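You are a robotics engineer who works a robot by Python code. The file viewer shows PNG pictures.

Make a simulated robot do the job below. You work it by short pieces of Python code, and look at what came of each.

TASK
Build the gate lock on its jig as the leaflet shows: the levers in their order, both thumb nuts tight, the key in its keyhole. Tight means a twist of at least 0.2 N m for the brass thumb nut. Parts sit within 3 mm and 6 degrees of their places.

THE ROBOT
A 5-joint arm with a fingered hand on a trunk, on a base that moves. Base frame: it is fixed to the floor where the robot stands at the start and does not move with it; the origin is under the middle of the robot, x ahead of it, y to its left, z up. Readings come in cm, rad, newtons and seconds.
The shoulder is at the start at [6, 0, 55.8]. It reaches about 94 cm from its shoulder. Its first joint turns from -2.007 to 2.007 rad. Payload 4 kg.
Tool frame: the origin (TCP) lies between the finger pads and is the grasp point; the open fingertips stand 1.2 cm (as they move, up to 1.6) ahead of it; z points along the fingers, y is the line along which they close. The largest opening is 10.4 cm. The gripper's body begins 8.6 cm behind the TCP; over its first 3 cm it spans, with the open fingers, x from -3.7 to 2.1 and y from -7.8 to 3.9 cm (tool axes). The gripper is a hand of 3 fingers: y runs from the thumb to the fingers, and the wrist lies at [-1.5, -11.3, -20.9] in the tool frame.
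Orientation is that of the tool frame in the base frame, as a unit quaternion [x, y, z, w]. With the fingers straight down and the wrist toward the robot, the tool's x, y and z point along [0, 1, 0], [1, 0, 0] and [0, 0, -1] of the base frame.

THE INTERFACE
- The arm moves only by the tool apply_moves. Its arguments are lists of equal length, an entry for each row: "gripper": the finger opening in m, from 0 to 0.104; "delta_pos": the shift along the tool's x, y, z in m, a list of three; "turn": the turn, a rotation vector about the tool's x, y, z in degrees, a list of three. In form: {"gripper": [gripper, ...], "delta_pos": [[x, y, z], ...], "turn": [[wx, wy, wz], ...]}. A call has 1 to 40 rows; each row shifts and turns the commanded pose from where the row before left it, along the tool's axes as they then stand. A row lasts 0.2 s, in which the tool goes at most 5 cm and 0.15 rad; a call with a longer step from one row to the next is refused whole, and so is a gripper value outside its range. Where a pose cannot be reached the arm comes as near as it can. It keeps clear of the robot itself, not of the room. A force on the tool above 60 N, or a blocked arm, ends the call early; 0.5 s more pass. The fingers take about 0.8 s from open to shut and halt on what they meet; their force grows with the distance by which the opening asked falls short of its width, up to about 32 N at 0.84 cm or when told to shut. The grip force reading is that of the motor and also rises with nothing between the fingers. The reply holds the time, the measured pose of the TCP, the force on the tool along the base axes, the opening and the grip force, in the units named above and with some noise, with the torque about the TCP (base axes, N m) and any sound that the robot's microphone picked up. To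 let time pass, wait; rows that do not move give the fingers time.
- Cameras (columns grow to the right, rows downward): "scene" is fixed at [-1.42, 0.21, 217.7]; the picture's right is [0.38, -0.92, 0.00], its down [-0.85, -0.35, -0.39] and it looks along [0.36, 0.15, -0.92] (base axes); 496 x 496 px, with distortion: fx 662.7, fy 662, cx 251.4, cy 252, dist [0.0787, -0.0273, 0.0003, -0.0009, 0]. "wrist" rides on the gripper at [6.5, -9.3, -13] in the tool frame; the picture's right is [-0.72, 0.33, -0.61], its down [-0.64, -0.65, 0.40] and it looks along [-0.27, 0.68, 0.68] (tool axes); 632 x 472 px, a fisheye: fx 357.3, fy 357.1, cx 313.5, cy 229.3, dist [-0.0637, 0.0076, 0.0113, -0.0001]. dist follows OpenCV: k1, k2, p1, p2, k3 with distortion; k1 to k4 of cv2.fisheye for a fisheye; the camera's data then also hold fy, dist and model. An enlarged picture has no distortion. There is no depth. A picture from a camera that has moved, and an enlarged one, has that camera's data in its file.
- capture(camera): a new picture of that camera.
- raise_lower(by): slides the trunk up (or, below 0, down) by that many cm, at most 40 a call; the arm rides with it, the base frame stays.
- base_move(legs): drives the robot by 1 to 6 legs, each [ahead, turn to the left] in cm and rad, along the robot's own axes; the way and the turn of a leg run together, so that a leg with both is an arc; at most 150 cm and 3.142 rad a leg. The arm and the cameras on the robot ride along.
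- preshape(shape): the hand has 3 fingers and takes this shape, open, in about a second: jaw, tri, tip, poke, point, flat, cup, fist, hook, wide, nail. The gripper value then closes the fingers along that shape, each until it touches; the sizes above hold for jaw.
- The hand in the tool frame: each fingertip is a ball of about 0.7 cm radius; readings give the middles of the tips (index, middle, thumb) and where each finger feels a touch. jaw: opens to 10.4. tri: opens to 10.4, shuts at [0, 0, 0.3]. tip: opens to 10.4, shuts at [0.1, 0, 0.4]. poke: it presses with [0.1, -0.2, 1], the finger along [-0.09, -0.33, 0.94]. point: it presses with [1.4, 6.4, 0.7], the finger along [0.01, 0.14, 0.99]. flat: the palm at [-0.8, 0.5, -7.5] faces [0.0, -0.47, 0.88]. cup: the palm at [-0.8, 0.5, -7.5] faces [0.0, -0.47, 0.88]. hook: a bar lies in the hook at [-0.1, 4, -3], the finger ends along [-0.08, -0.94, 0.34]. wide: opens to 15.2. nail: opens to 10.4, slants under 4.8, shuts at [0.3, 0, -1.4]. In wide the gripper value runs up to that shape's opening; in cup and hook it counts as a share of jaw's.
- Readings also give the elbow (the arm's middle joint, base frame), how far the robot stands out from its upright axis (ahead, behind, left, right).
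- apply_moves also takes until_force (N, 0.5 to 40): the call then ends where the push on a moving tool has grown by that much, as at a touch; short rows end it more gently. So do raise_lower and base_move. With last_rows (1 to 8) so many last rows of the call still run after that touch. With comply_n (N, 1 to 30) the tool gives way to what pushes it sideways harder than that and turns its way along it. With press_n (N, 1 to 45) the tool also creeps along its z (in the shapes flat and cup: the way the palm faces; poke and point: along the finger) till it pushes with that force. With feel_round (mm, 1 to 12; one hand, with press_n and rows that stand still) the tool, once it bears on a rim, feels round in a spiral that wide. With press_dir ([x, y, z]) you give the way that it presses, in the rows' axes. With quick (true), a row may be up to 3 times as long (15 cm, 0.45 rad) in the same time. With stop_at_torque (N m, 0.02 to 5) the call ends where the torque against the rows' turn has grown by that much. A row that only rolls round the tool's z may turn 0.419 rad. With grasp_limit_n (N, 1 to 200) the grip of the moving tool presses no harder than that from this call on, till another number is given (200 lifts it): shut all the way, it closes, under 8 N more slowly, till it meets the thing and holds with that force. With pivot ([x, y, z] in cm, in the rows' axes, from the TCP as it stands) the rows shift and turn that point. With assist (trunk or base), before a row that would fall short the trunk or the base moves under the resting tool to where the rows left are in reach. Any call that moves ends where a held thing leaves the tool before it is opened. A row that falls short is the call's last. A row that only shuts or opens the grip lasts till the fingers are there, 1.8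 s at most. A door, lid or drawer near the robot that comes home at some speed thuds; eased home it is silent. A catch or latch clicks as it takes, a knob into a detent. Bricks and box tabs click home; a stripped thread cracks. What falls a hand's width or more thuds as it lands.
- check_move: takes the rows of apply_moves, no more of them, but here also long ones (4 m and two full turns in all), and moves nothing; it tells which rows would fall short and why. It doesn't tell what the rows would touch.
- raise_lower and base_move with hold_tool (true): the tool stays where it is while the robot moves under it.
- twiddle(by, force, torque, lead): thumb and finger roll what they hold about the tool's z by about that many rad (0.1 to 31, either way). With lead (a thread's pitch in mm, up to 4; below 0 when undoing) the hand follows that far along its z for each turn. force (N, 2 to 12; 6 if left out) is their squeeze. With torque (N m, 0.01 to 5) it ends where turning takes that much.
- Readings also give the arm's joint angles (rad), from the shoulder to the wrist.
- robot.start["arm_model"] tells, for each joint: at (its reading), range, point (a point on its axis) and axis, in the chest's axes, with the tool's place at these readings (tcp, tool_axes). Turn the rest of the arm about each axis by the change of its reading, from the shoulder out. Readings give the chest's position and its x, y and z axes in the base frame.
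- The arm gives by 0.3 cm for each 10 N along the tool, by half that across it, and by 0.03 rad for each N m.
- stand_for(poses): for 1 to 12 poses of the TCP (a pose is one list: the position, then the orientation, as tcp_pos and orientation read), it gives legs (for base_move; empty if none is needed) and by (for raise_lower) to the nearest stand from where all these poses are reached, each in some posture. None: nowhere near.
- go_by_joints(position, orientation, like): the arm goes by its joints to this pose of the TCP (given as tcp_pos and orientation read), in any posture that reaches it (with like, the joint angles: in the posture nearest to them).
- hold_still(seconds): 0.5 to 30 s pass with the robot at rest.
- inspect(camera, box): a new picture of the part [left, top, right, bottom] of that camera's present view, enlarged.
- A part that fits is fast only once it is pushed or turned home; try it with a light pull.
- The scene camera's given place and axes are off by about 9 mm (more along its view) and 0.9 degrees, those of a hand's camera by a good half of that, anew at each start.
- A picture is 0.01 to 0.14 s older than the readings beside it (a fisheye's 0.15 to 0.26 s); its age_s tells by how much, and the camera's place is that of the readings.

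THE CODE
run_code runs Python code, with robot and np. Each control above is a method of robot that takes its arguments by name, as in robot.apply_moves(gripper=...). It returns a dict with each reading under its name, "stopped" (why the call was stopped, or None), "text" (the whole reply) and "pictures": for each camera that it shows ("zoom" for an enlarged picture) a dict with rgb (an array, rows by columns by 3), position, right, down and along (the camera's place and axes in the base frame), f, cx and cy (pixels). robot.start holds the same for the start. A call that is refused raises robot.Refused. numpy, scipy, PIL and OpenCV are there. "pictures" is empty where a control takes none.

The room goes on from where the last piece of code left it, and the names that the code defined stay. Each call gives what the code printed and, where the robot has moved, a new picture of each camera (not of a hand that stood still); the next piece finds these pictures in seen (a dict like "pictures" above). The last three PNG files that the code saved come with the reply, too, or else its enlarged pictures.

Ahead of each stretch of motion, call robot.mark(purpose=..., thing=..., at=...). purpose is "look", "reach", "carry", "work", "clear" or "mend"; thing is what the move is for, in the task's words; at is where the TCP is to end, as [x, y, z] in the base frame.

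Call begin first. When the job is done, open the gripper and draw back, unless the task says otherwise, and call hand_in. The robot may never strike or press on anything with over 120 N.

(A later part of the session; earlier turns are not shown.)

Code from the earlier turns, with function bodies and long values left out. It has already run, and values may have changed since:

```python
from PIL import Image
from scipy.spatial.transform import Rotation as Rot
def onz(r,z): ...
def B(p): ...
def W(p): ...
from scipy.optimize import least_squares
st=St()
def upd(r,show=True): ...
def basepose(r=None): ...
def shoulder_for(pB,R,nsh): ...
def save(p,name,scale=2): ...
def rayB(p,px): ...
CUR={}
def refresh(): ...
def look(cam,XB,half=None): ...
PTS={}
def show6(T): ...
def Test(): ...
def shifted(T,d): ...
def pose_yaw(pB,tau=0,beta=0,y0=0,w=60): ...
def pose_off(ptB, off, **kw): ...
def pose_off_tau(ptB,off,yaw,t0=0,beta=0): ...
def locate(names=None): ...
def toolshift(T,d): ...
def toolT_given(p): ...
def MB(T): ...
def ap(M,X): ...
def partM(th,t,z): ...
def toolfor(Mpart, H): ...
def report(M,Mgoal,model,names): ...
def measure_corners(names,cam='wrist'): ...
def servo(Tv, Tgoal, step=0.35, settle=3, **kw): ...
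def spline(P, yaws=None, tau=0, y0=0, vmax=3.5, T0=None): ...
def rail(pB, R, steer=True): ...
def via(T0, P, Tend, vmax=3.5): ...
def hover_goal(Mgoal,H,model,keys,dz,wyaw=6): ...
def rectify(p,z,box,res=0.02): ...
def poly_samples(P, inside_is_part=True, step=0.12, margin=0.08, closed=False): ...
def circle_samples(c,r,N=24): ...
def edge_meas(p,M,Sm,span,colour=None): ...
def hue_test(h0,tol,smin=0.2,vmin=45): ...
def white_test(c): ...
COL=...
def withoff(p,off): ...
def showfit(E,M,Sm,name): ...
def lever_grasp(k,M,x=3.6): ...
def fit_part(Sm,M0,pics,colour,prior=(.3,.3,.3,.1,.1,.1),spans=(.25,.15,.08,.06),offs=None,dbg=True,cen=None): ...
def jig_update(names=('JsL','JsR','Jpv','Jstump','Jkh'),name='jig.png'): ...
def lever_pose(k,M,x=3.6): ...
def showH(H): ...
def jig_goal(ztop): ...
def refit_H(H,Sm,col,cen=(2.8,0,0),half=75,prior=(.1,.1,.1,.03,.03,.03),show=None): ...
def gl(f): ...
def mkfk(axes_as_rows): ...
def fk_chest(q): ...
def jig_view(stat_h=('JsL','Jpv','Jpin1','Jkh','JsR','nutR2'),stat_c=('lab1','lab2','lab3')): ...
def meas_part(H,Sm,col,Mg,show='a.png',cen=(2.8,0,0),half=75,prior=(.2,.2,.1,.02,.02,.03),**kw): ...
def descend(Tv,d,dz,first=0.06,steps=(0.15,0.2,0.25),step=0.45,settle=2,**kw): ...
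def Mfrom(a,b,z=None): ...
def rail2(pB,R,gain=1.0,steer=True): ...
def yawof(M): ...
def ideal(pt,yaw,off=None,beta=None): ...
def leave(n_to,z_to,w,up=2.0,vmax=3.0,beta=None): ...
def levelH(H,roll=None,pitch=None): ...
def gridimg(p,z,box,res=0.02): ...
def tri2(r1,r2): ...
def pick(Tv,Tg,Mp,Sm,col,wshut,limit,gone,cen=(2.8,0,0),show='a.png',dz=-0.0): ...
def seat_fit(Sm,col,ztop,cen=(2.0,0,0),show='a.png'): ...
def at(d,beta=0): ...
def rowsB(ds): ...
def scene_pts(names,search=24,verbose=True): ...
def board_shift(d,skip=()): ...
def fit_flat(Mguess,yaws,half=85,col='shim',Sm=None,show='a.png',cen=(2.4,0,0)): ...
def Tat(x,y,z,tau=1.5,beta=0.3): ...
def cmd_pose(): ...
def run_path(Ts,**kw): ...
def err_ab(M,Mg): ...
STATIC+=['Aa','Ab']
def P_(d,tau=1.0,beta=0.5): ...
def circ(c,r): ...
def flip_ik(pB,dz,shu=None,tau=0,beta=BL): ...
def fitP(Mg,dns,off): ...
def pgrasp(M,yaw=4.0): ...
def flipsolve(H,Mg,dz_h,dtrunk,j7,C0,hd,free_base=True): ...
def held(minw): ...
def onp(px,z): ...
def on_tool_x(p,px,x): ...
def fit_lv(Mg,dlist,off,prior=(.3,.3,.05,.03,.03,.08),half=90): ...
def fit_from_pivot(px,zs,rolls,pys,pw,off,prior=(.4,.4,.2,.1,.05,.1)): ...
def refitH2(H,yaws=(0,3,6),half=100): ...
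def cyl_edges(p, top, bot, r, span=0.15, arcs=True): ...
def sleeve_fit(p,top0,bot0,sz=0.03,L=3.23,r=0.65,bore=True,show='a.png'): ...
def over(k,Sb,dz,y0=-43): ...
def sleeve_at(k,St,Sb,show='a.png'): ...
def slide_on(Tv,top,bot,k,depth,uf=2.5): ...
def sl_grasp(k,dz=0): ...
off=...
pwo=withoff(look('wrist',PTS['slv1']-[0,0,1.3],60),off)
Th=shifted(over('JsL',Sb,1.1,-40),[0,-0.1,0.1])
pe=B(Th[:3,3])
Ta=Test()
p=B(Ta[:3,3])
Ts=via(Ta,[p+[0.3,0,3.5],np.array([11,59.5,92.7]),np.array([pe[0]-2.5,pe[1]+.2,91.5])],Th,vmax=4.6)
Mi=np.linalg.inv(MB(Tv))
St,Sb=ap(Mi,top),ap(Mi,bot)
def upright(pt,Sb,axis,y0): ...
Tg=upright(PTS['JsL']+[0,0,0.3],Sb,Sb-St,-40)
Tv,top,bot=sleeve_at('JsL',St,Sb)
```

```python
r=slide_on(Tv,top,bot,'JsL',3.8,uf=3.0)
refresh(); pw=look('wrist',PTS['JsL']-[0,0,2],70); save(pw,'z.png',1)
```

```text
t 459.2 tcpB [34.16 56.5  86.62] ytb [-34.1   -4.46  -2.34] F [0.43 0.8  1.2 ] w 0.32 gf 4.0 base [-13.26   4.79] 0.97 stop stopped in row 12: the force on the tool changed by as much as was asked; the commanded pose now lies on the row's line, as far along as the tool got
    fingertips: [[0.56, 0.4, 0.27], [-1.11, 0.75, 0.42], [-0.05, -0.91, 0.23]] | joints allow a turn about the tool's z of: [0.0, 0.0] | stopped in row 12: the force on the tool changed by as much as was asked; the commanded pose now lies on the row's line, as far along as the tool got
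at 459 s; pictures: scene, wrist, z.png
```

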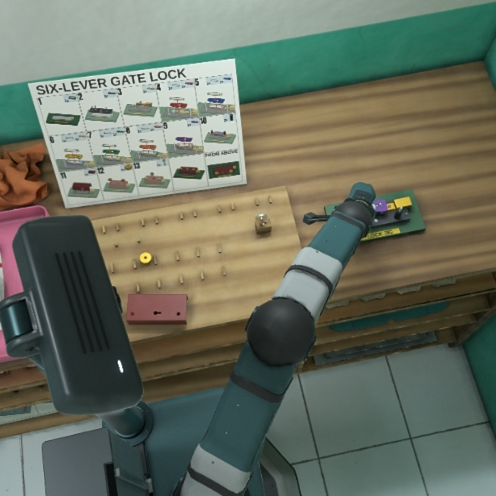

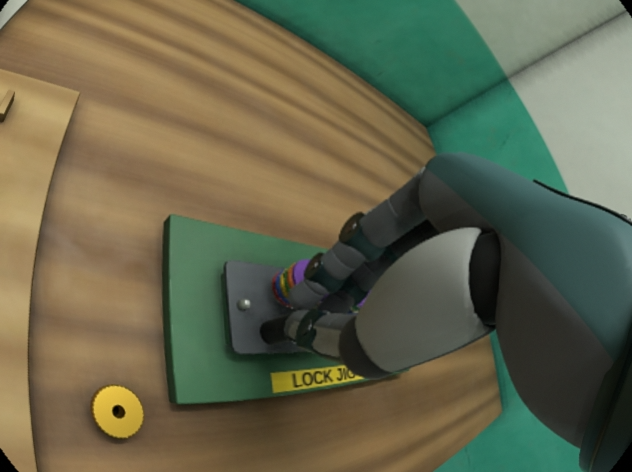

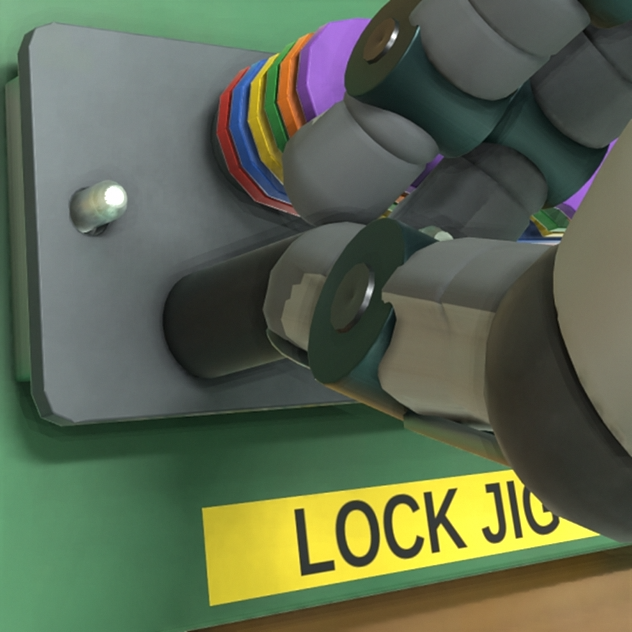

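```python
d=PTS['cv2']-PTS['cv1']; cyaw=np.degrees(np.arctan2(d[1],d[0])); print(cyaw)
Mc=np.eye(4); Mc[:3,:3]=Rot.from_euler('z',cyaw,degrees=True).as_matrix(); Mc[:3,3]=(PTS['cv1']+PTS['cv2'])/2   # origin between the stud holes, on top
for c in ([-17.49,49.63,84.08],[-5.35,47.1,84.08],[-6.48,41.46,84.08],[-18.64,43.97,84.08],PTS['cvk']): print(ap(np.linalg.inv(Mc),c))
CG=np.array([-0.55,1.55,-1.25]); CO=np.array([-0.12,0,0.33])
Tg=ideal(ap(Mc,CG),cyaw,off=CO,beta=0); print(show6(Tg))
robot.mark(purpose='clear',thing='second sleeve',at=W([34.2,56.3,89.5]).tolist())
b=basepose(); ush=shoulder_for(B(Tg[:3,3]),Tg[:3,:3],b[1]-0.2+6*np.sin(b[2]))[0]; s=ush-6-b[0]; print(s)
Te=pose_yaw(B(Tg[:3,3])+[-s,0.2,4.0],tau=0,beta=0,y0=-11); print(show6(Te))
Ta=Test(); p=B(Ta[:3,3])
Ts=via(Ta,[p+[0,0,0.6],p+[-0.3,-0.3,2.6],np.array([24,51.5,89.5])],Te,vmax=4.0); N=len(Ts)-1; print(N,[B(T[:3,3]).round(1) for T in Ts[:6]])
Ts=[Ts[0]]+Ts; g=[0.016 if B(T[:3,3])[2]<88.3 and B(T[:3,3])[0]>30 else 0.076 for T in Ts[1:]]
robot.mark(purpose='reach',thing='cover',at=Tg[:3,3].tolist())
r=run_path(Ts,grip=g)
r=rail2(B(Tg[:3,3]),Tg[:3,:3],steer=False)
jig_update(names=('JsL','JsR'))
```

```text
-11.302842000165867
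[-5.99  4.45 -0.  ]
[ 6.41  4.35 -0.  ]
[ 6.4  -1.41 -0.  ]
[-6.01 -1.33 -0.  ]
[-0.01  0.16  0.  ]
[-12.84  45.74  83.16 -11.3   -0.     0.  ]
-12.236962114491728
[ -0.6   45.94  87.16 -11.3   -0.     0.  ]
13 [array([34.2, 56.6, 86.6]), array([34.2, 56.6, 87.4]), array([34. , 56.4, 89. ]), array([33.1, 55.8, 89.3]), array([30.7, 54.5, 89.4]), array([27.3, 52.8, 89.5])]
t 462.5 tcpB [-0.53 45.84 87.07] ytb [-11.34   0.03  -0.25] F [-0.66  0.81  0.1 ] w 7.66 gf 0.0 base [-13.27   4.79] 0.97 stop None
    fingertips: [[0.59, 4.5, 0.37], [-1.07, 4.55, 0.39], [0.02, -4.66, 0.29]] | joints allow a turn about the tool's z of: [0.0, 0.0]
  rail -12.23 0.0 (np.float64(-12.23), np.float64(-12.22))
t 463.8 tcpB [-12.46  45.68  87.02] ytb [-11.34   0.13  -0.19] F [0.06 0.08 0.2 ] w 7.66 gf 0.0 base [-25.48   4.48] 0.96 stop None
    fingertips: [[0.59, 4.5, 0.37], [-1.07, 4.55, 0.39], [0.02, -4.66, 0.29]]
   JsL [34.61 56.3  86.93] moved [ 0. -0.]
   JsR [44.23 56.41 86.93] moved [0. 0.]
at 464 s; pictures: scene, wrist, jig.png
```

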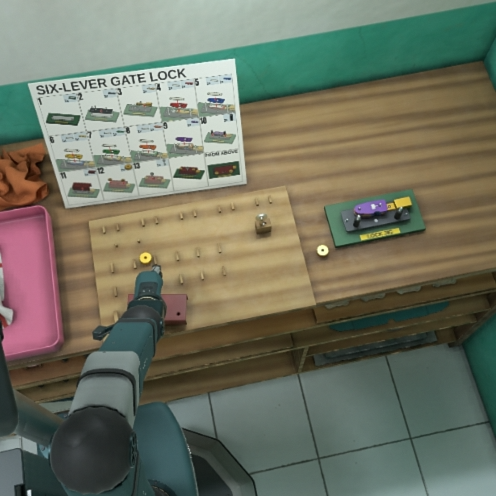

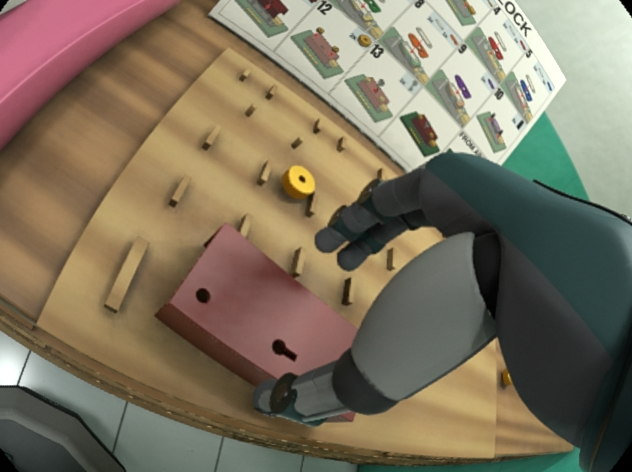

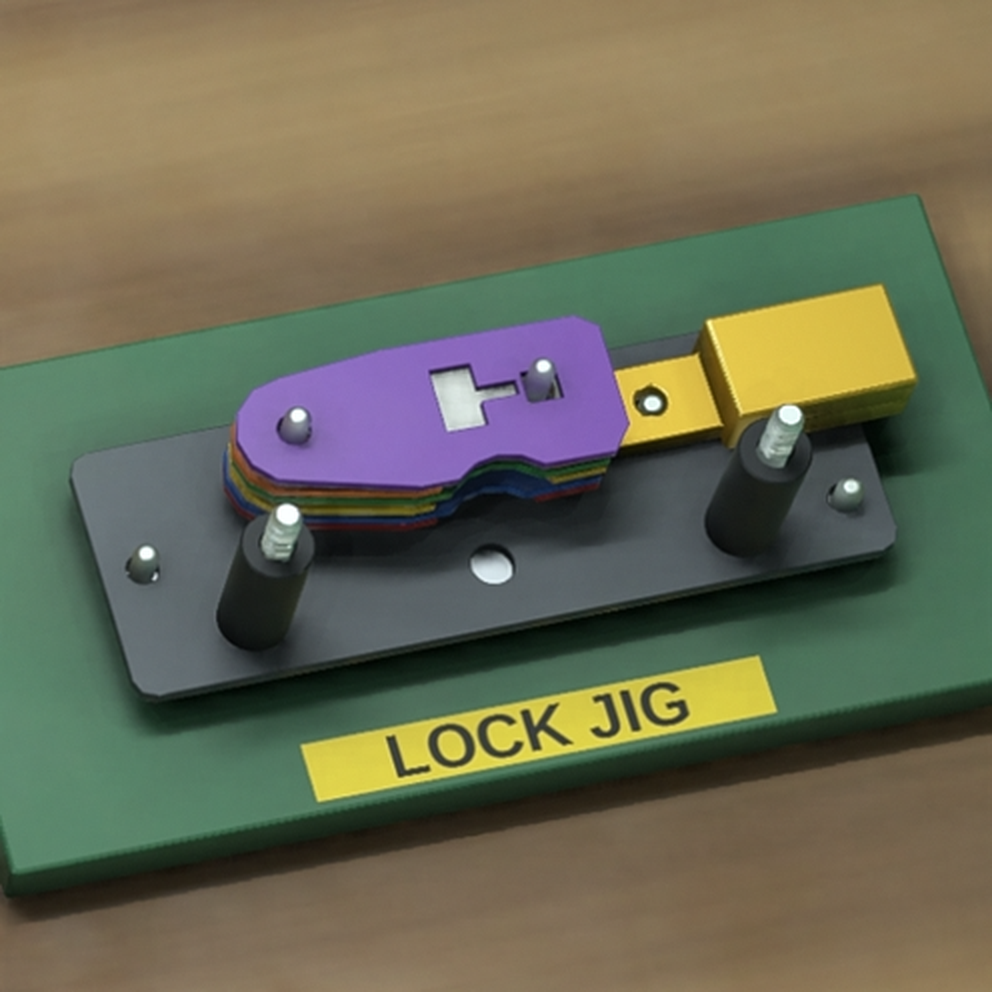

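```python
COVER=np.array(poly_samples([(-6,-1.37),(6.4,-1.37),(6.4,4.4),(-6,4.4)],step=0.2,margin=0.2,closed=True)+circle_samples((-4.8,0),.38,20)+circle_samples((4.8,0),.38,20)+[s for s in circle_samples((0,.17),.42,24) if s[0]<0.3])
COL['cover']=hue_test(355,22,smin=0.15,vmin=40)
CM={'a':np.array([-4.8,0,0]),'b':np.array([4.8,0,0])}
STATIC[:]=['nutL','cv1']
Tv,off=locate(); pw=look('wrist',ap(Mc,[-1,1.5,0]),115); ps=look('scene',ap(Mc,[0,1.5,0]),42)
M,E=fit_part(COVER,Mc,[pw,ps],COL['cover'],prior=(.3,.3,.05,.01,.01,.05),offs=off); showfit(E,M,COVER,'a.png'); print(Mc[:3,3])
Tg=pose_off_tau(ap(M,[-0.55,1.52,-1.25]),CO,yawof(M),beta=0); print(show6(Tg)); Mc2=M
```

```text
loc 1 res 0.05 vision [-12.75  45.73  86.96 -11.13   0.01  -0.26] est [-12.55  45.65  87.03 -11.38  -0.06  -0.21]
  edges [149, 110] of 239 inl 0.81 med 0.7 pos [-12.48  44.13  84.19] rot [ -0.98  -0.09 -12.26]
[-12.48  44.09  84.08]
[-12.81  45.73  83.25 -12.26   0.66   0.  ]
at 464 s; pictures: a.png
```

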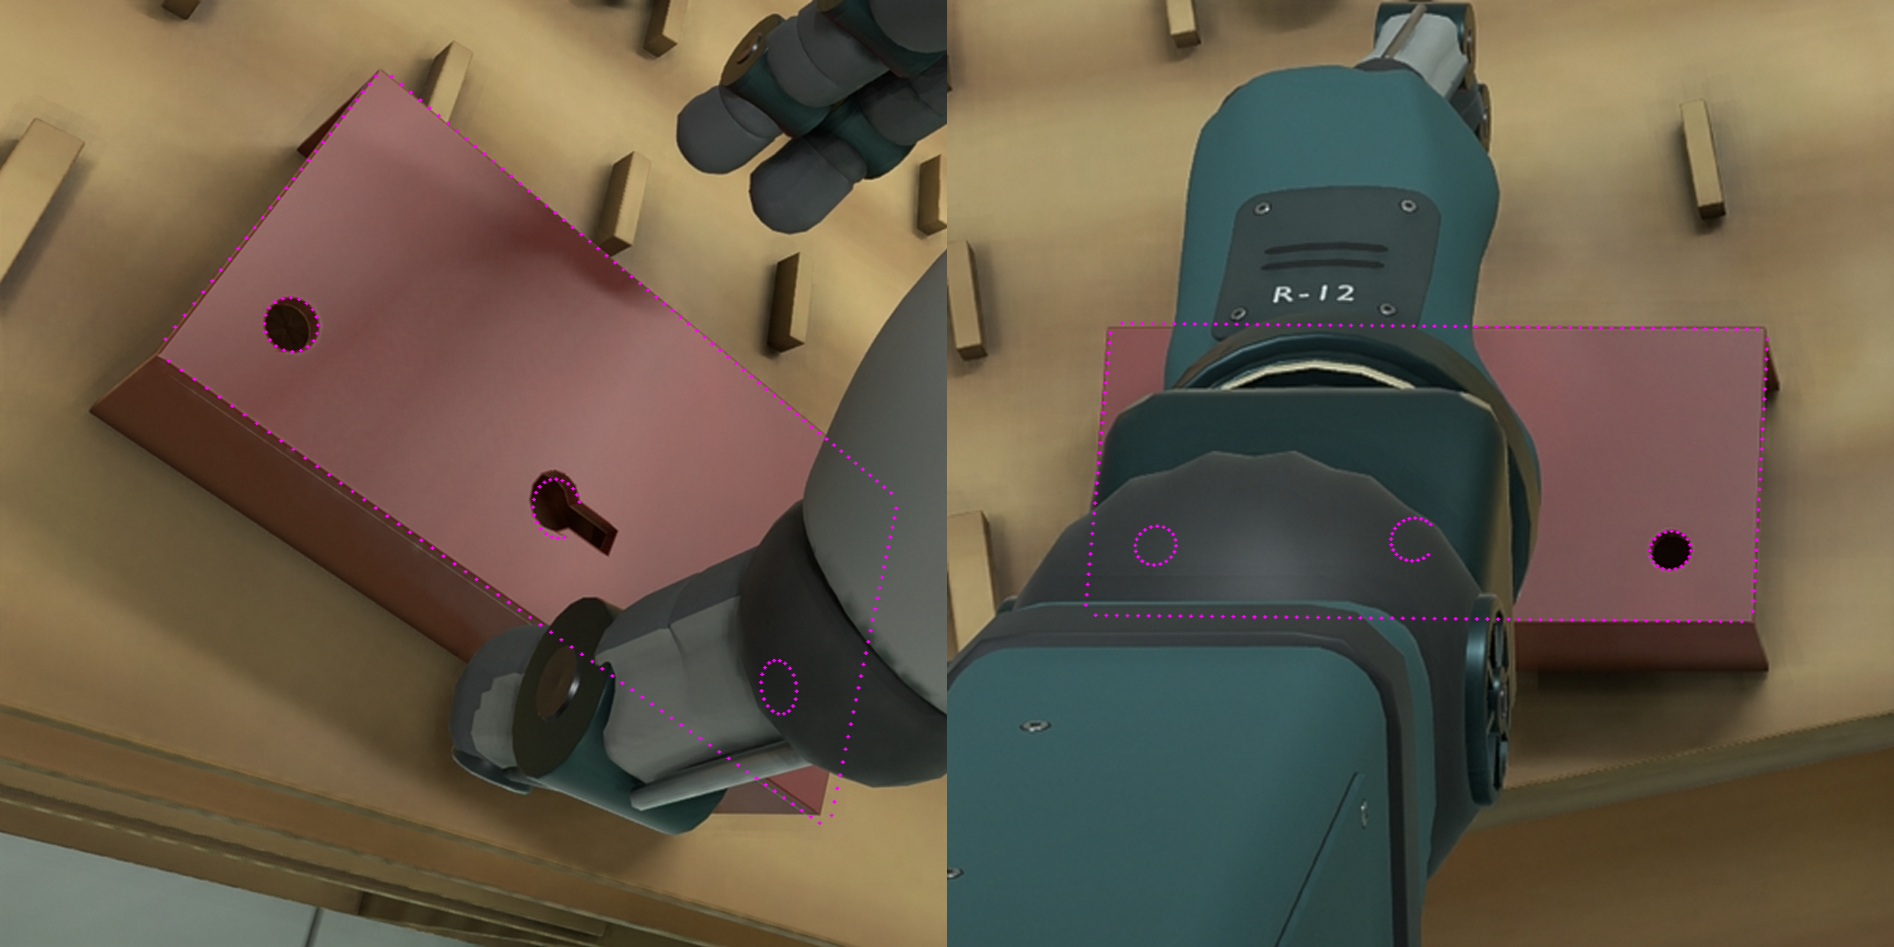

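```python
def mkcover(x0=-6.0,x1=6.4,y0=-1.4,y1=4.4,ky=0.2):
    return np.array(poly_samples([(x0,y0),(x1,y0),(x1,y1),(x0,y1)],step=0.2,margin=0.2,closed=True)+circle_samples((-4.8,0),.38,20)+circle_samples((4.8,0),.38,20)+[s for s in circle_samples((0,ky),.42,24) if s[0]<0.3])
COVER=mkcover(); COL['cover']=hue_test(355,22,smin=0.12,vmin=40)
Mc[:3,:3]=Rot.from_euler('z',-11.7,degrees=True).as_matrix(); Mc[:3,3]=PTS['cv2']-Mc[:3,:3]@[4.8,0,0]
Ms_,E1=fit_part(COVER,Mc,[ps],COL['cover'],prior=(.3,.3,.001,.0001,.0001,.05))
Mw,E2=fit_part(COVER,Mc,[pw],COL['cover'],prior=(.3,.3,.3,.01,.01,.05),offs=off); showfit(E2,Mw,COVER,'a.png')
pwo=withoff(pw,off)
for nm,px in (('far-left',(381,69)),('near-left',(160,354)),('near-left bottom',(90,411)),('hole',(291,325)),('key',(553,499)),('slot end1',(616,530)),('slot end2',(610,556)),('near-right',(820,815))):
    X=onz(rayB(pwo,np.array(px)/1.5-.17),Mw[2,3] if 'bottom' not in nm else 80.85); print(nm,ap(np.linalg.inv(Mw),X))
gi=gridimg(pwo,84.08,(-20,41,-8,51),res=0.0125); Image.fromarray(gi).save('g.png')
```

```text
edges [116] of 241 inl 0.81 med 1.04 pos [-12.51  44.11  84.08] rot [ -0.    -0.   -11.43]
  edges [163] of 241 inl 0.99 med 0.31 pos [-12.37  44.32  83.85] rot [ -0.31   0.08 -11.6 ]
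far-left [-6.    4.42  0.02]
near-left [-5.99 -1.38 -0.02]
near-left bottom [-6.01 -1.44 -3.02]
hole [-4.82 -0.02 -0.01]
key [-0.03  0.19  0.  ]
slot end1 [1.18 0.39 0.  ]
slot end2 [ 1.24 -0.01  0.  ]
near-right [ 6.42 -1.42  0.  ]
at 464 s; pictures: a.png, g.png
```

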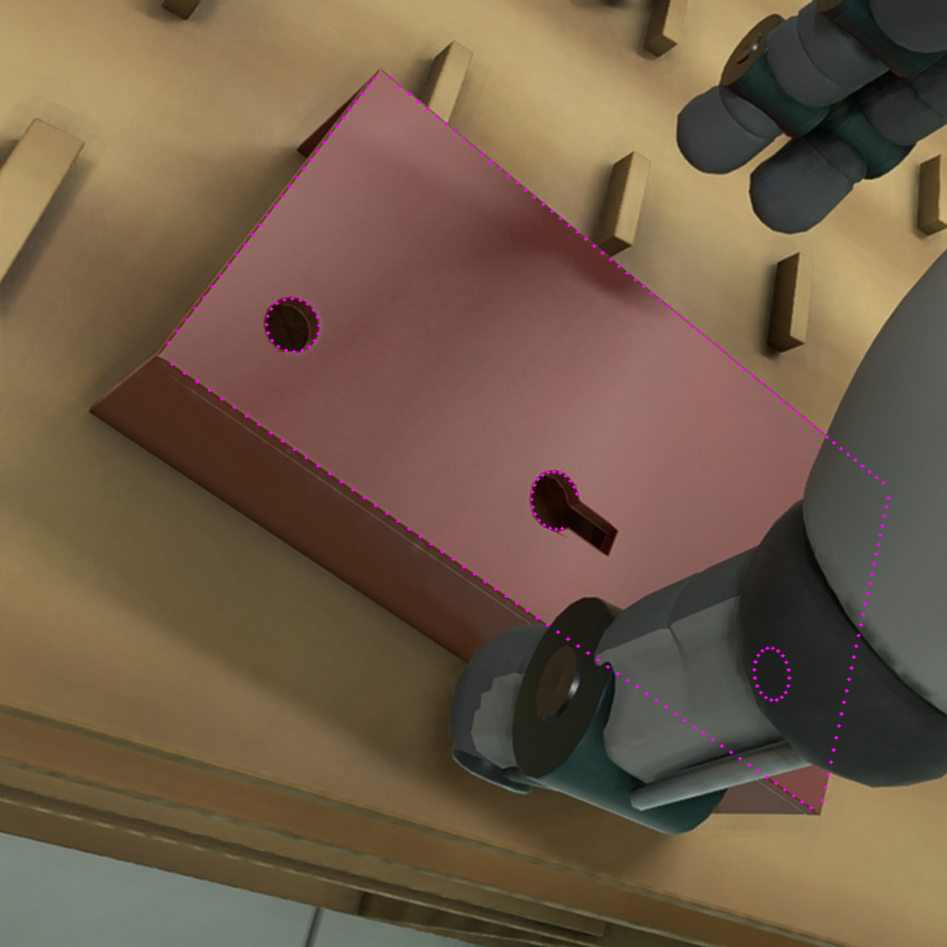

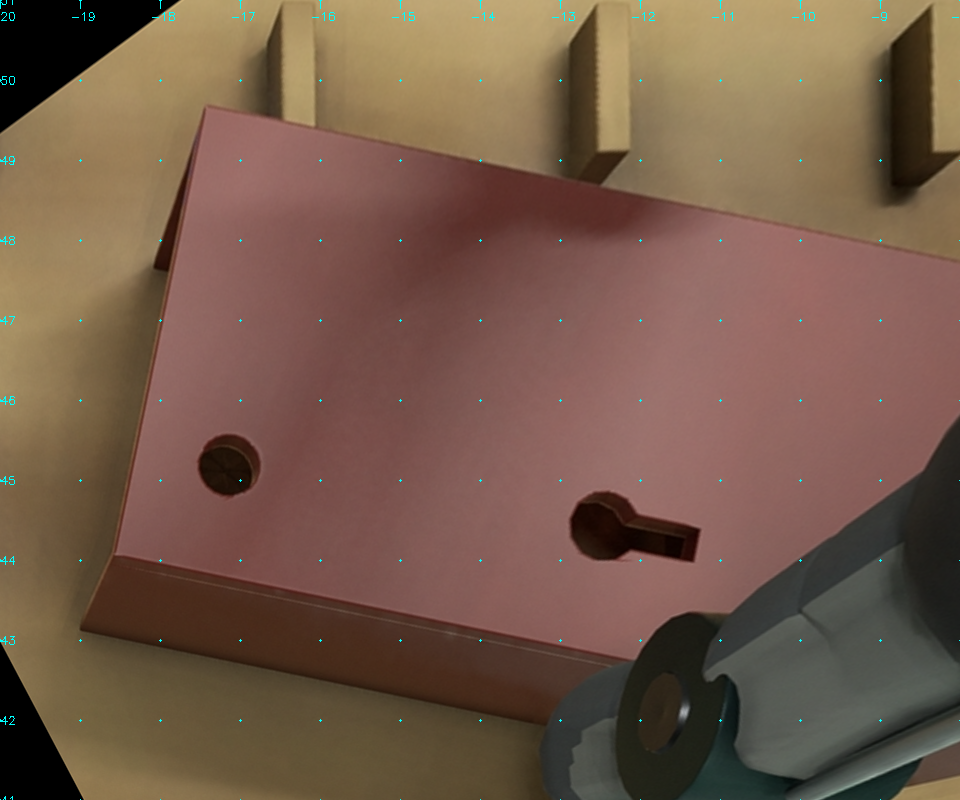

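```python
Tg=pose_off_tau(ap(Mw,[0.2,1.5,-1.25]),CO,yawof(Mw),beta=0); print(show6(Tg))
r=servo(Tv,Tg,step=0.9,settle=1,until_force=4)
r=upd(robot.apply_moves(gripper=[0.0]*2,delta_pos=[[0,0,0]]*2,turn=[[0,0,0]]*2,grasp_limit_n=20)); st.grip=0.0
STATIC[:]=['nutL']
def cover_H(H,prior=(.2,.2,.2,.03,.03,.04),show='a.png'):
    refresh(); Mt=MB(toolT_given(CUR['wrist'])); pw=look('wrist',ap(Mt@H,[-1.8,1.3,0]),135)
    M,E=fit_part(COVER,Mt@H,[pw],COL['cover'],prior=prior,spans=(.35,.2,.1,.06)); showfit(E,M,COVER,show); H2=np.linalg.inv(Mt)@M; showH(H2); return H2
Hc=cover_H(np.linalg.inv(MB(Tg))@Mw)
```

```text
[-11.99  45.77  82.92 -11.6   -0.54   0.  ]
t 465.9 tcpB [-11.76  45.76  83.05] ytb [-11.69  -0.6   -0.13] F [ 0.47 -0.2   0.4 ] w 7.66 gf 0.1 base [-25.54   4.49] 0.96 stop None
    fingertips: [[0.59, 4.5, 0.37], [-1.07, 4.55, 0.39], [0.02, -4.66, 0.29]] | joints allow a turn about the tool's z of: [0.0, 0.0]
t 467.6 tcpB [-11.76  45.58  83.06] ytb [-11.69  -0.6   -0.13] F [-0.34 -0.86  0.4 ] w 5.13 gf 19.9 base [-25.54   4.49] 0.96 stop None
    mean force: [0.12, 0.16, 0.08] | fingertips: [[0.63, 3.04, 0.4], [-1.15, 3.09, 0.39], [-0.05, -3.68, 0.26]] | touch: [[0.66, 2.6, 0.43], [-1.11, 2.63, 0.38], [-0.08, -3.2, 0.31]] | joints allow a turn about the tool's z of: [0.0, 0.0]
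  edges [154] of 241 inl 0.92 med 0.36 pos [-12.39  43.97  83.82] rot [  0.04  -0.34 -11.71]
  H [ 0.31 -1.72 -0.95] [-0.22  0.26  0.  ]
at 468 s; pictures: scene, wrist, a.png
```

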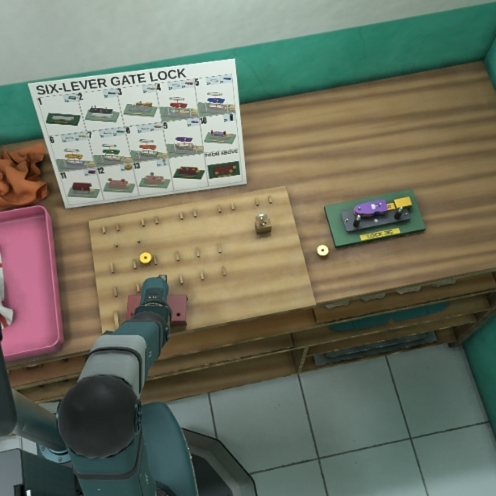

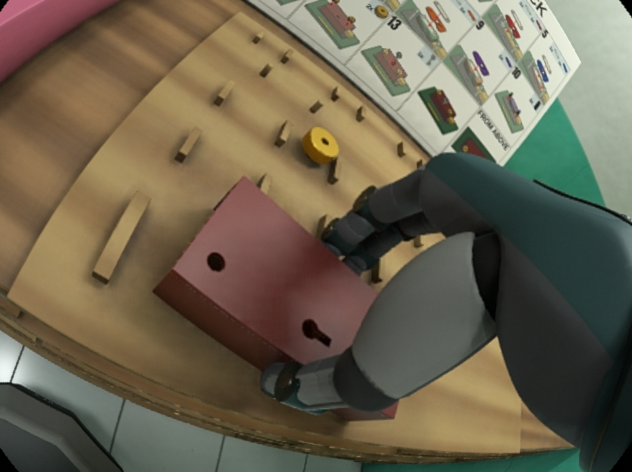

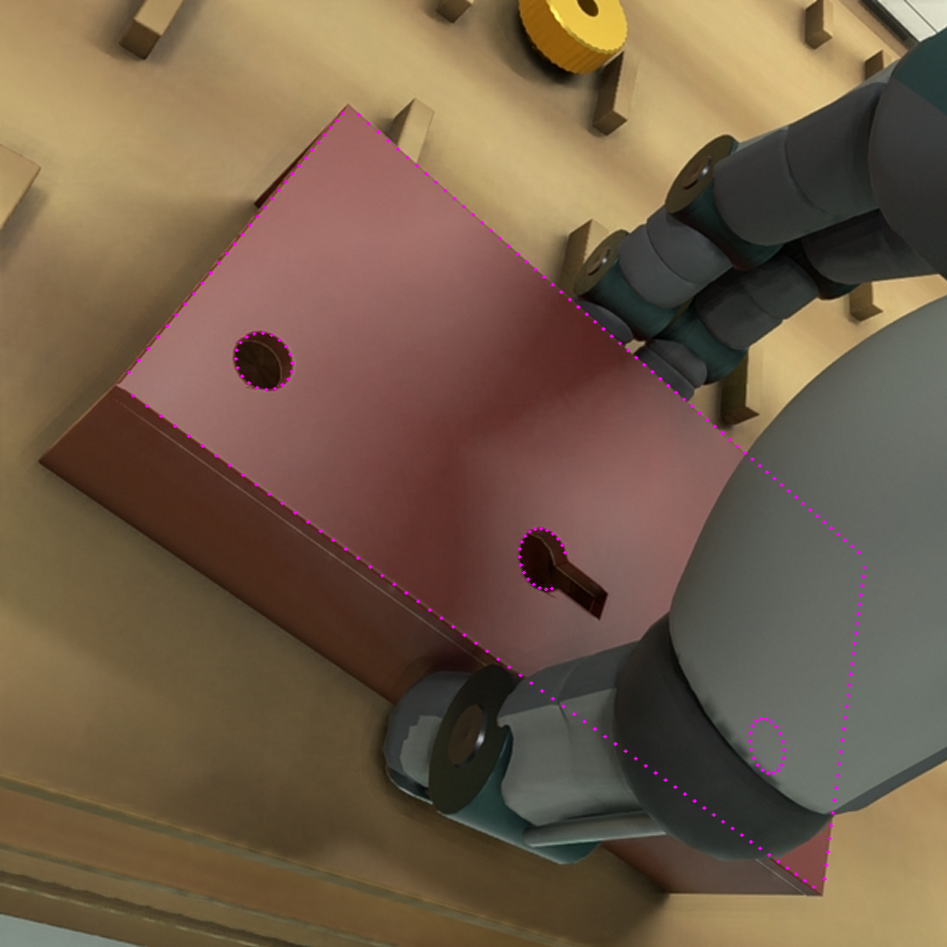

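```python
def cover_goal(ztop):
    a,b=PTS['JsL'],PTS['JsR']; M=np.eye(4); M[:3,:3]=Rot.from_euler('z',np.arctan2(b[1]-a[1],b[0]-a[0])).as_matrix(); M[:3,3]=np.r_[(a+b)[:2]/2,ztop]; return M
Mg=cover_goal(85.82); Td=toolfor(Mg,Hc); print(show6(Td))
robot.mark(purpose='carry',thing='cover',at=Td[:3,3].tolist())
Ta=Test(); p=B(Ta[:3,3]); Te=pose_yaw(np.array([-16.0,48.5,86.6]),tau=0,beta=0,y0=-5)
r=run_path(via(Ta,[p+[0,0,1.5]],Te,vmax=2.0),grip=0.0)
Hc=cover_H(Hc)
if held(4.5):
    Td=toolfor(Mg,levelH(Hc,0,0)); r=rail2(B(Td[:3,3]),Td[:3,:3]); Hc=cover_H(Hc)
    print(show6(hover_goal(Mg,Hc,CM,['a','b'],1.0)))
```

```text
[39.71 58.09 84.87  0.63 -0.26 -0.22]
t 469.4 tcpB [-16.09  48.47  86.55] ytb [-6.54  0.16 -0.04] F [ 0.2   0.11 -2.9 ] w 4.93 gf 20.5 base [-25.43   4.59] 0.96 stop None
    fingertips: [[0.48, 3.01, 0.42], [-1.1, 3.0, 0.41], [-0.05, -3.68, 0.26]] | touch: [[0.53, 2.65, 0.45], [-1.13, 2.64, 0.36], [-0.02, -3.18, 0.33]] | joints allow a turn about the tool's z of: [0.0, 0.0]
  edges [144] of 241 inl 0.85 med 0.26 pos [-16.61  46.89  87.43] rot [ 0.03  1.08 -7.3 ]
  H [ 0.3  -1.72 -0.94] [ 0.13  0.82 -0.68]
  rail 61.87 -0.024 (np.float64(61.87), np.float64(62.83))
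t 472.8 tcpB [47.72 48.48 86.67] ytb [-8.04  0.26  0.02] F [ 0.63 -0.67 -2.3 ] w 4.93 gf 19.7 base [37.39  4.83] -0.56 stop None
    fingertips: [[0.48, 3.01, 0.42], [-1.1, 3.0, 0.41], [-0.05, -3.68, 0.26]] | touch: [[0.6, 2.59, 0.45], [-1.09, 2.62, 0.38], [-0.01, -3.19, 0.26]]
  edges [151] of 241 inl 0.92 med 0.27 pos [47.29 46.76 87.5 ] rot [ 0.11  1.63 -7.88]
  H [ 0.25 -1.75 -0.96] [0.14 1.23 0.24]
[39.64 58.1  86.07  0.45  1.4   0.25]
at 473 s; pictures: scene, wrist, a.png
```

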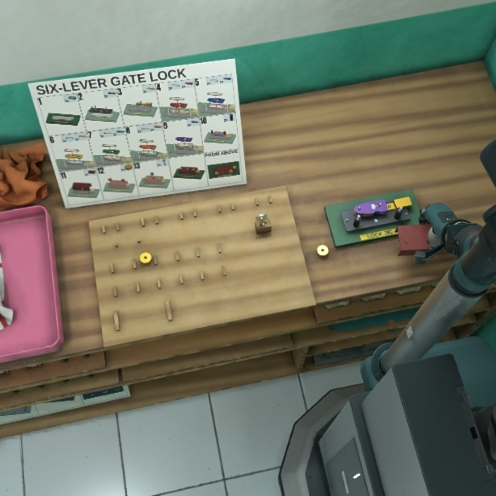

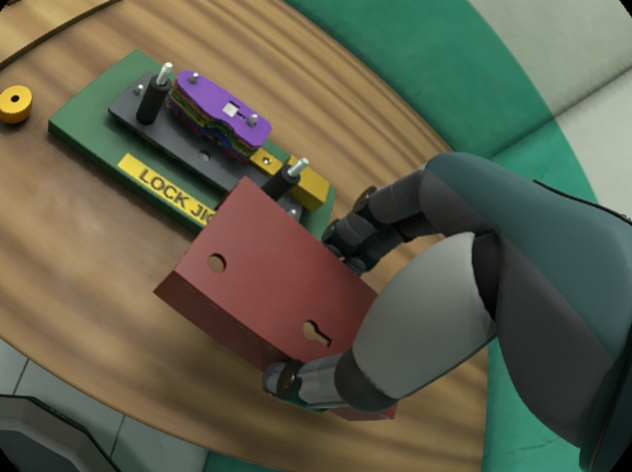

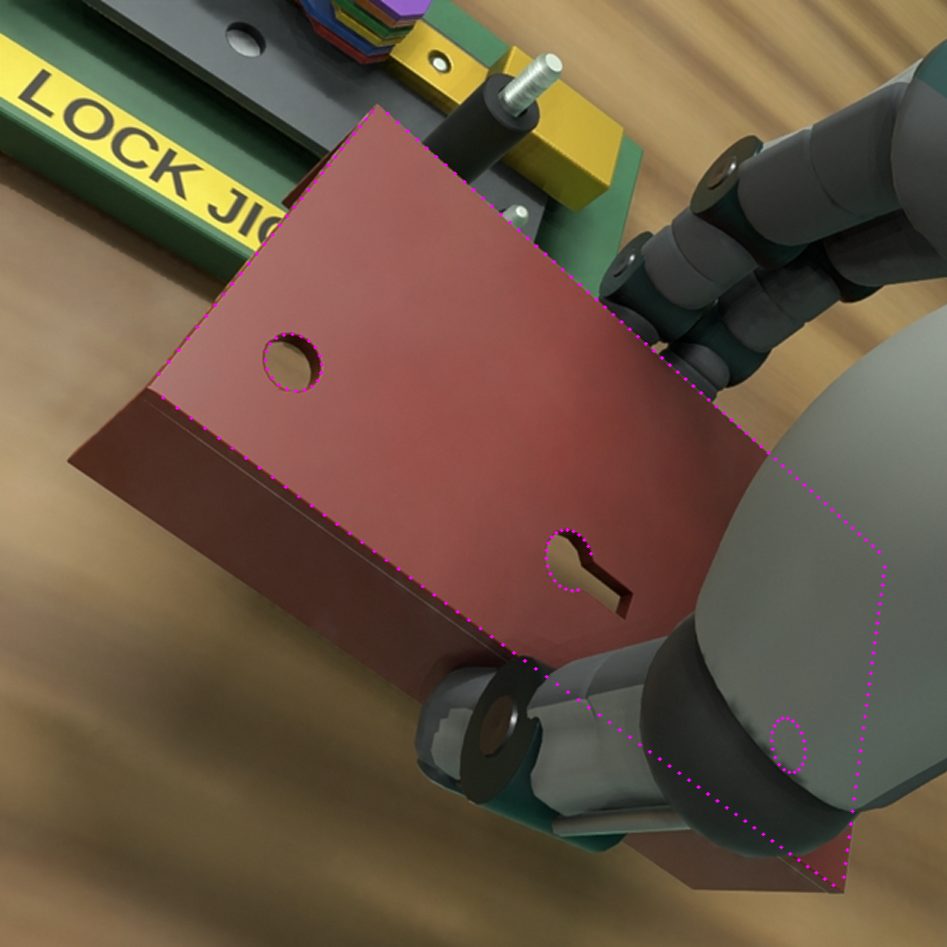

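```python
Th=shifted(hover_goal(Mg,Hc,CM,['a','b'],2.35,wyaw=6),[0,-0.08,0.05]); pe=B(Th[:3,3]); print(show6(Th))
Ta=Test(); p=B(Ta[:3,3])
Ts=via(Ta,[np.array([p[0]-2.5,50.3,89.7]),np.array([pe[0]+0.3,pe[1]-0.8,90.2]),pe+[0,0,1.7]],Th,vmax=2.5); print(len(Ts),[B(T[:3,3]).round(1) for T in Ts])
r=run_path(Ts,grip=0.0,settle=4)
def cover_meas(H,show='a.png',stat_h=('Jpin1','nutR2'),stat_c=('lab1','lab2','lab3')):
    Tv,off=jig_view(stat_h=stat_h,stat_c=stat_c); Mh=MB(Tv)@H
    pw=look('wrist',ap(Mh,[-1.8,1.0,-0.5]),140); ps=look('scene',ap(Mh,[0,1,0]),42)
    M,E=fit_part(COVER,Mh,[pw,ps],COL['cover'],prior=(.2,.2,.15,.02,.02,.03),offs=off); showfit(E,M,COVER,show)
    report(M,Mg,CM,['a','b']); H2=np.linalg.inv(MB(Tv))@M; showH(H2); return Tv,M,H2
Tv,M,H2=cover_meas(Hc)
```

```text
[39.64 58.02 87.47  0.45  1.4   0.25]
13 [array([47.8, 48.5, 86.6]), array([47.3, 48.7, 87.5]), array([46.7, 49.1, 88.5]), array([45.9, 49.7, 89.3]), array([45. , 50.5, 89.7]), array([43.8, 51.9, 89.9]), array([42.3, 53.6, 90.1]), array([41. , 55.4, 90.2]), array([40.1, 56.8, 90.2]), array([39.8, 57.7, 89.9]), array([39.6, 58. , 89. ]), array([39.6, 58. , 88.2]), array([39.6, 58. , 87.5])]
t 476.1 tcpB [39.44 58.01 87.55] ytb [0.39 1.48 0.39] F [-0.25 -0.19 -2.2 ] w 4.93 gf 20.5 base [37.29  4.74] -0.56 stop None
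    mean force: [0.1, 0.04, -2.7] | fingertips: [[0.48, 3.01, 0.42], [-1.1, 3.0, 0.41], [-0.05, -3.68, 0.26]] | touch: [[0.57, 2.68, 0.38], [-1.14, 2.62, 0.39], [-0.02, -3.14, 0.29]] | joints allow a turn about the tool's z of: [0.0, 0.0]
  jig ['lab1', 'lab2', 'lab3', 'Jpin1', 'nutR2'] res 0.37 vision [39.47 58.11 87.33  0.5   1.46  0.3 ] est [39.48 58.01 87.5   0.43  1.37  0.22]
  edges [152, 133] of 241 inl 0.94 med 0.36 pos [39.17 56.34 88.33] rot [-0.42  2.37  0.2 ]
  part rot [-0.42  2.37  0.2 ] goal yaw 0.63 {'a': [-0.244, 0.017, 2.713], 'b': [-0.251, -0.055, 2.315]}
  H [ 0.34 -1.78 -0.98] [-0.11  0.91 -0.29]
at 476 s; pictures: scene, wrist, a.png
```

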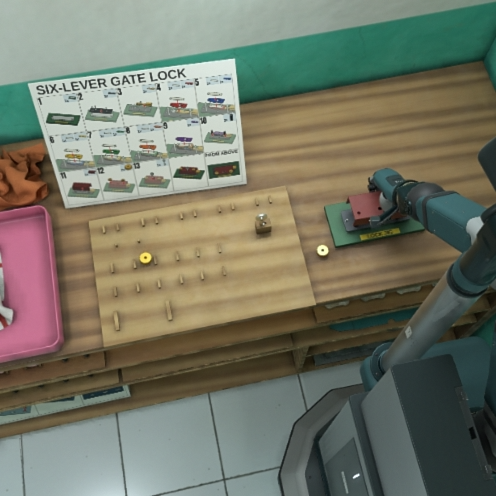

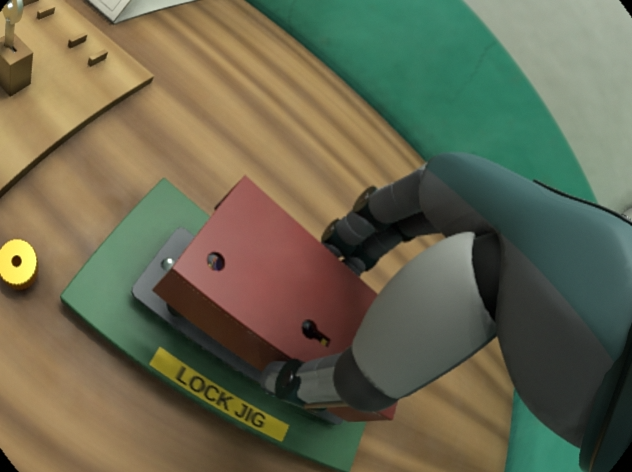

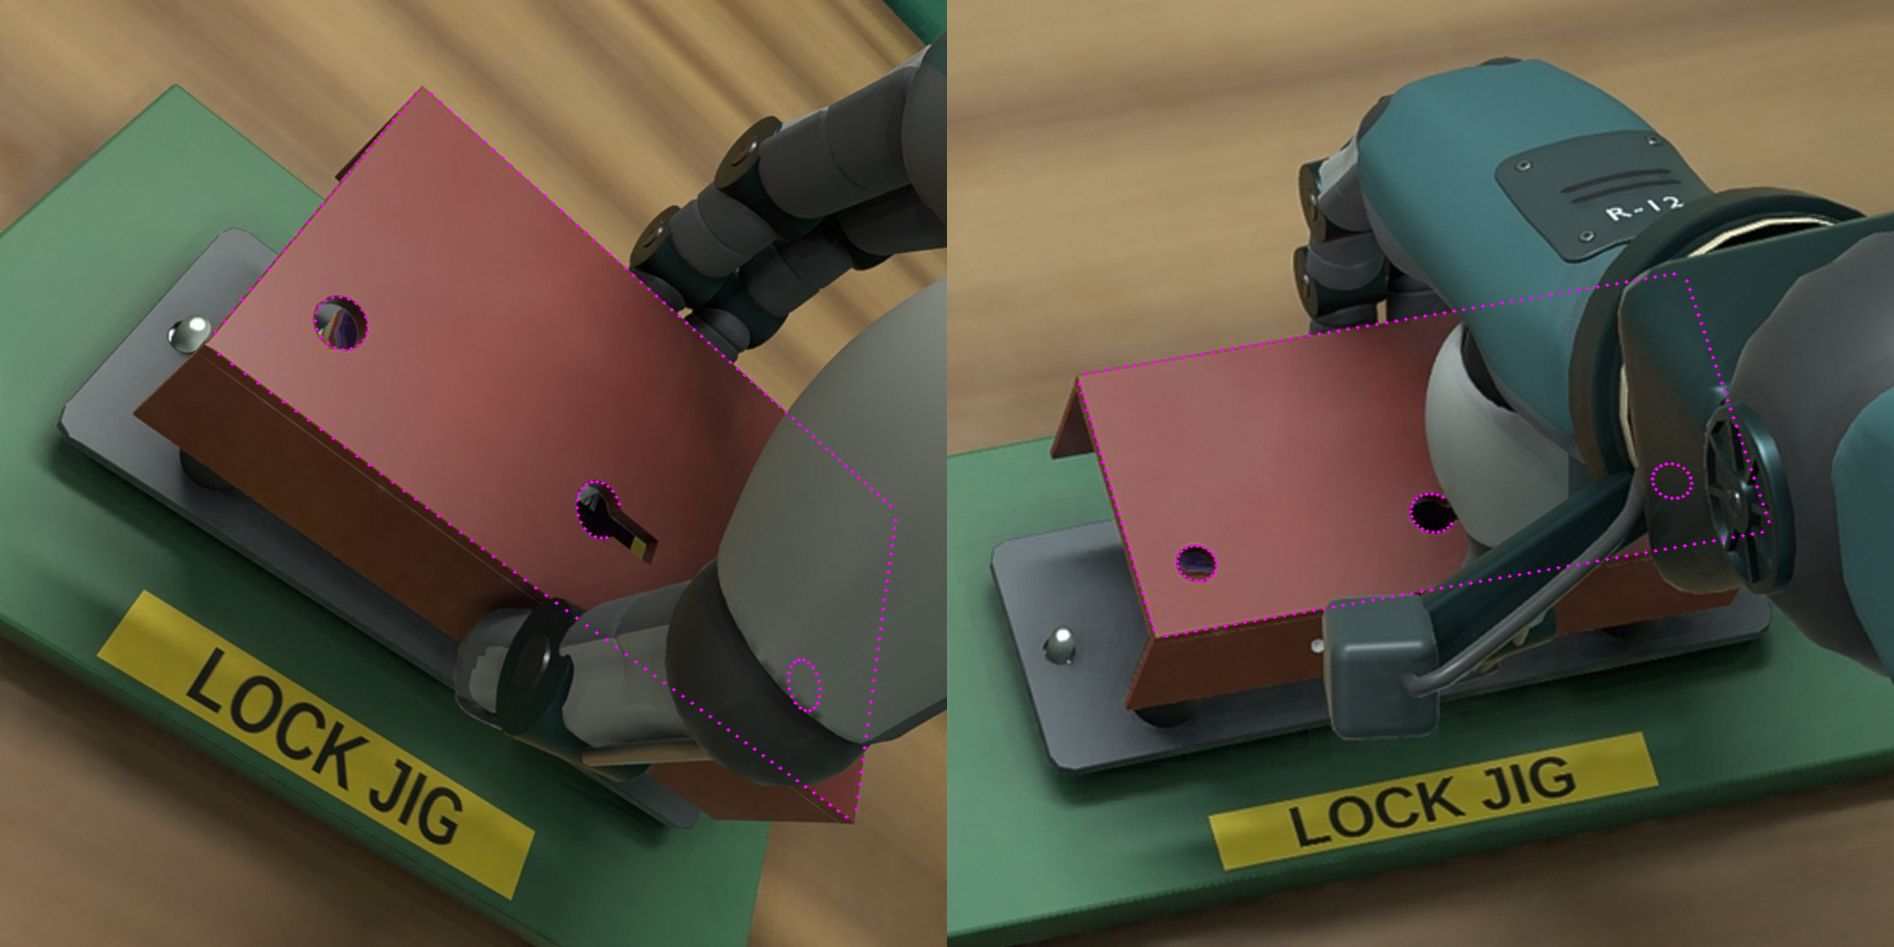

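```python
r=descend(Tv,[0.25,0.02],0.68,first=0.2,steps=(0.25,),step=0.3,settle=4,until_force=4)
Tv,M,H2=cover_meas(H2)
```

```text
t 478.3 tcpB [39.64 58.04 86.83] ytb [0.28 1.22 0.38] F [ 0.63 -0.31 -2.5 ] w 4.96 gf 19.7 base [37.29  4.74] -0.56 stop None
    mean force: [0.25, -0.08, -2.82] | fingertips: [[0.65, 2.93, 0.49], [-1.1, 3.0, 0.41], [-0.05, -3.68, 0.26]] | touch: [[0.58, 2.61, 0.39], [-1.1, 2.57, 0.41], [-0.01, -3.15, 0.27]] | joints allow a turn about the tool's z of: [0.0, 0.0]
  jig ['lab1', 'lab2', 'lab3', 'Jpin1'] res 0.37 vision [39.67 58.17 86.66  0.38  1.3   0.28] est [39.78 58.03 86.76  0.31  1.2   0.33]
  edges [142, 128] of 241 inl 0.88 med 0.53 pos [39.39 56.37 87.72] rot [-0.96  2.48  0.94]
  part rot [-0.96  2.48  0.94] goal yaw 0.63 {'a': [-0.028, -0.009, 2.11], 'b': [-0.037, 0.042, 1.695]}
  H [ 0.31 -1.8  -1.05] [-0.69  1.18  0.57]
at 478 s; pictures: scene, wrist, a.png
```

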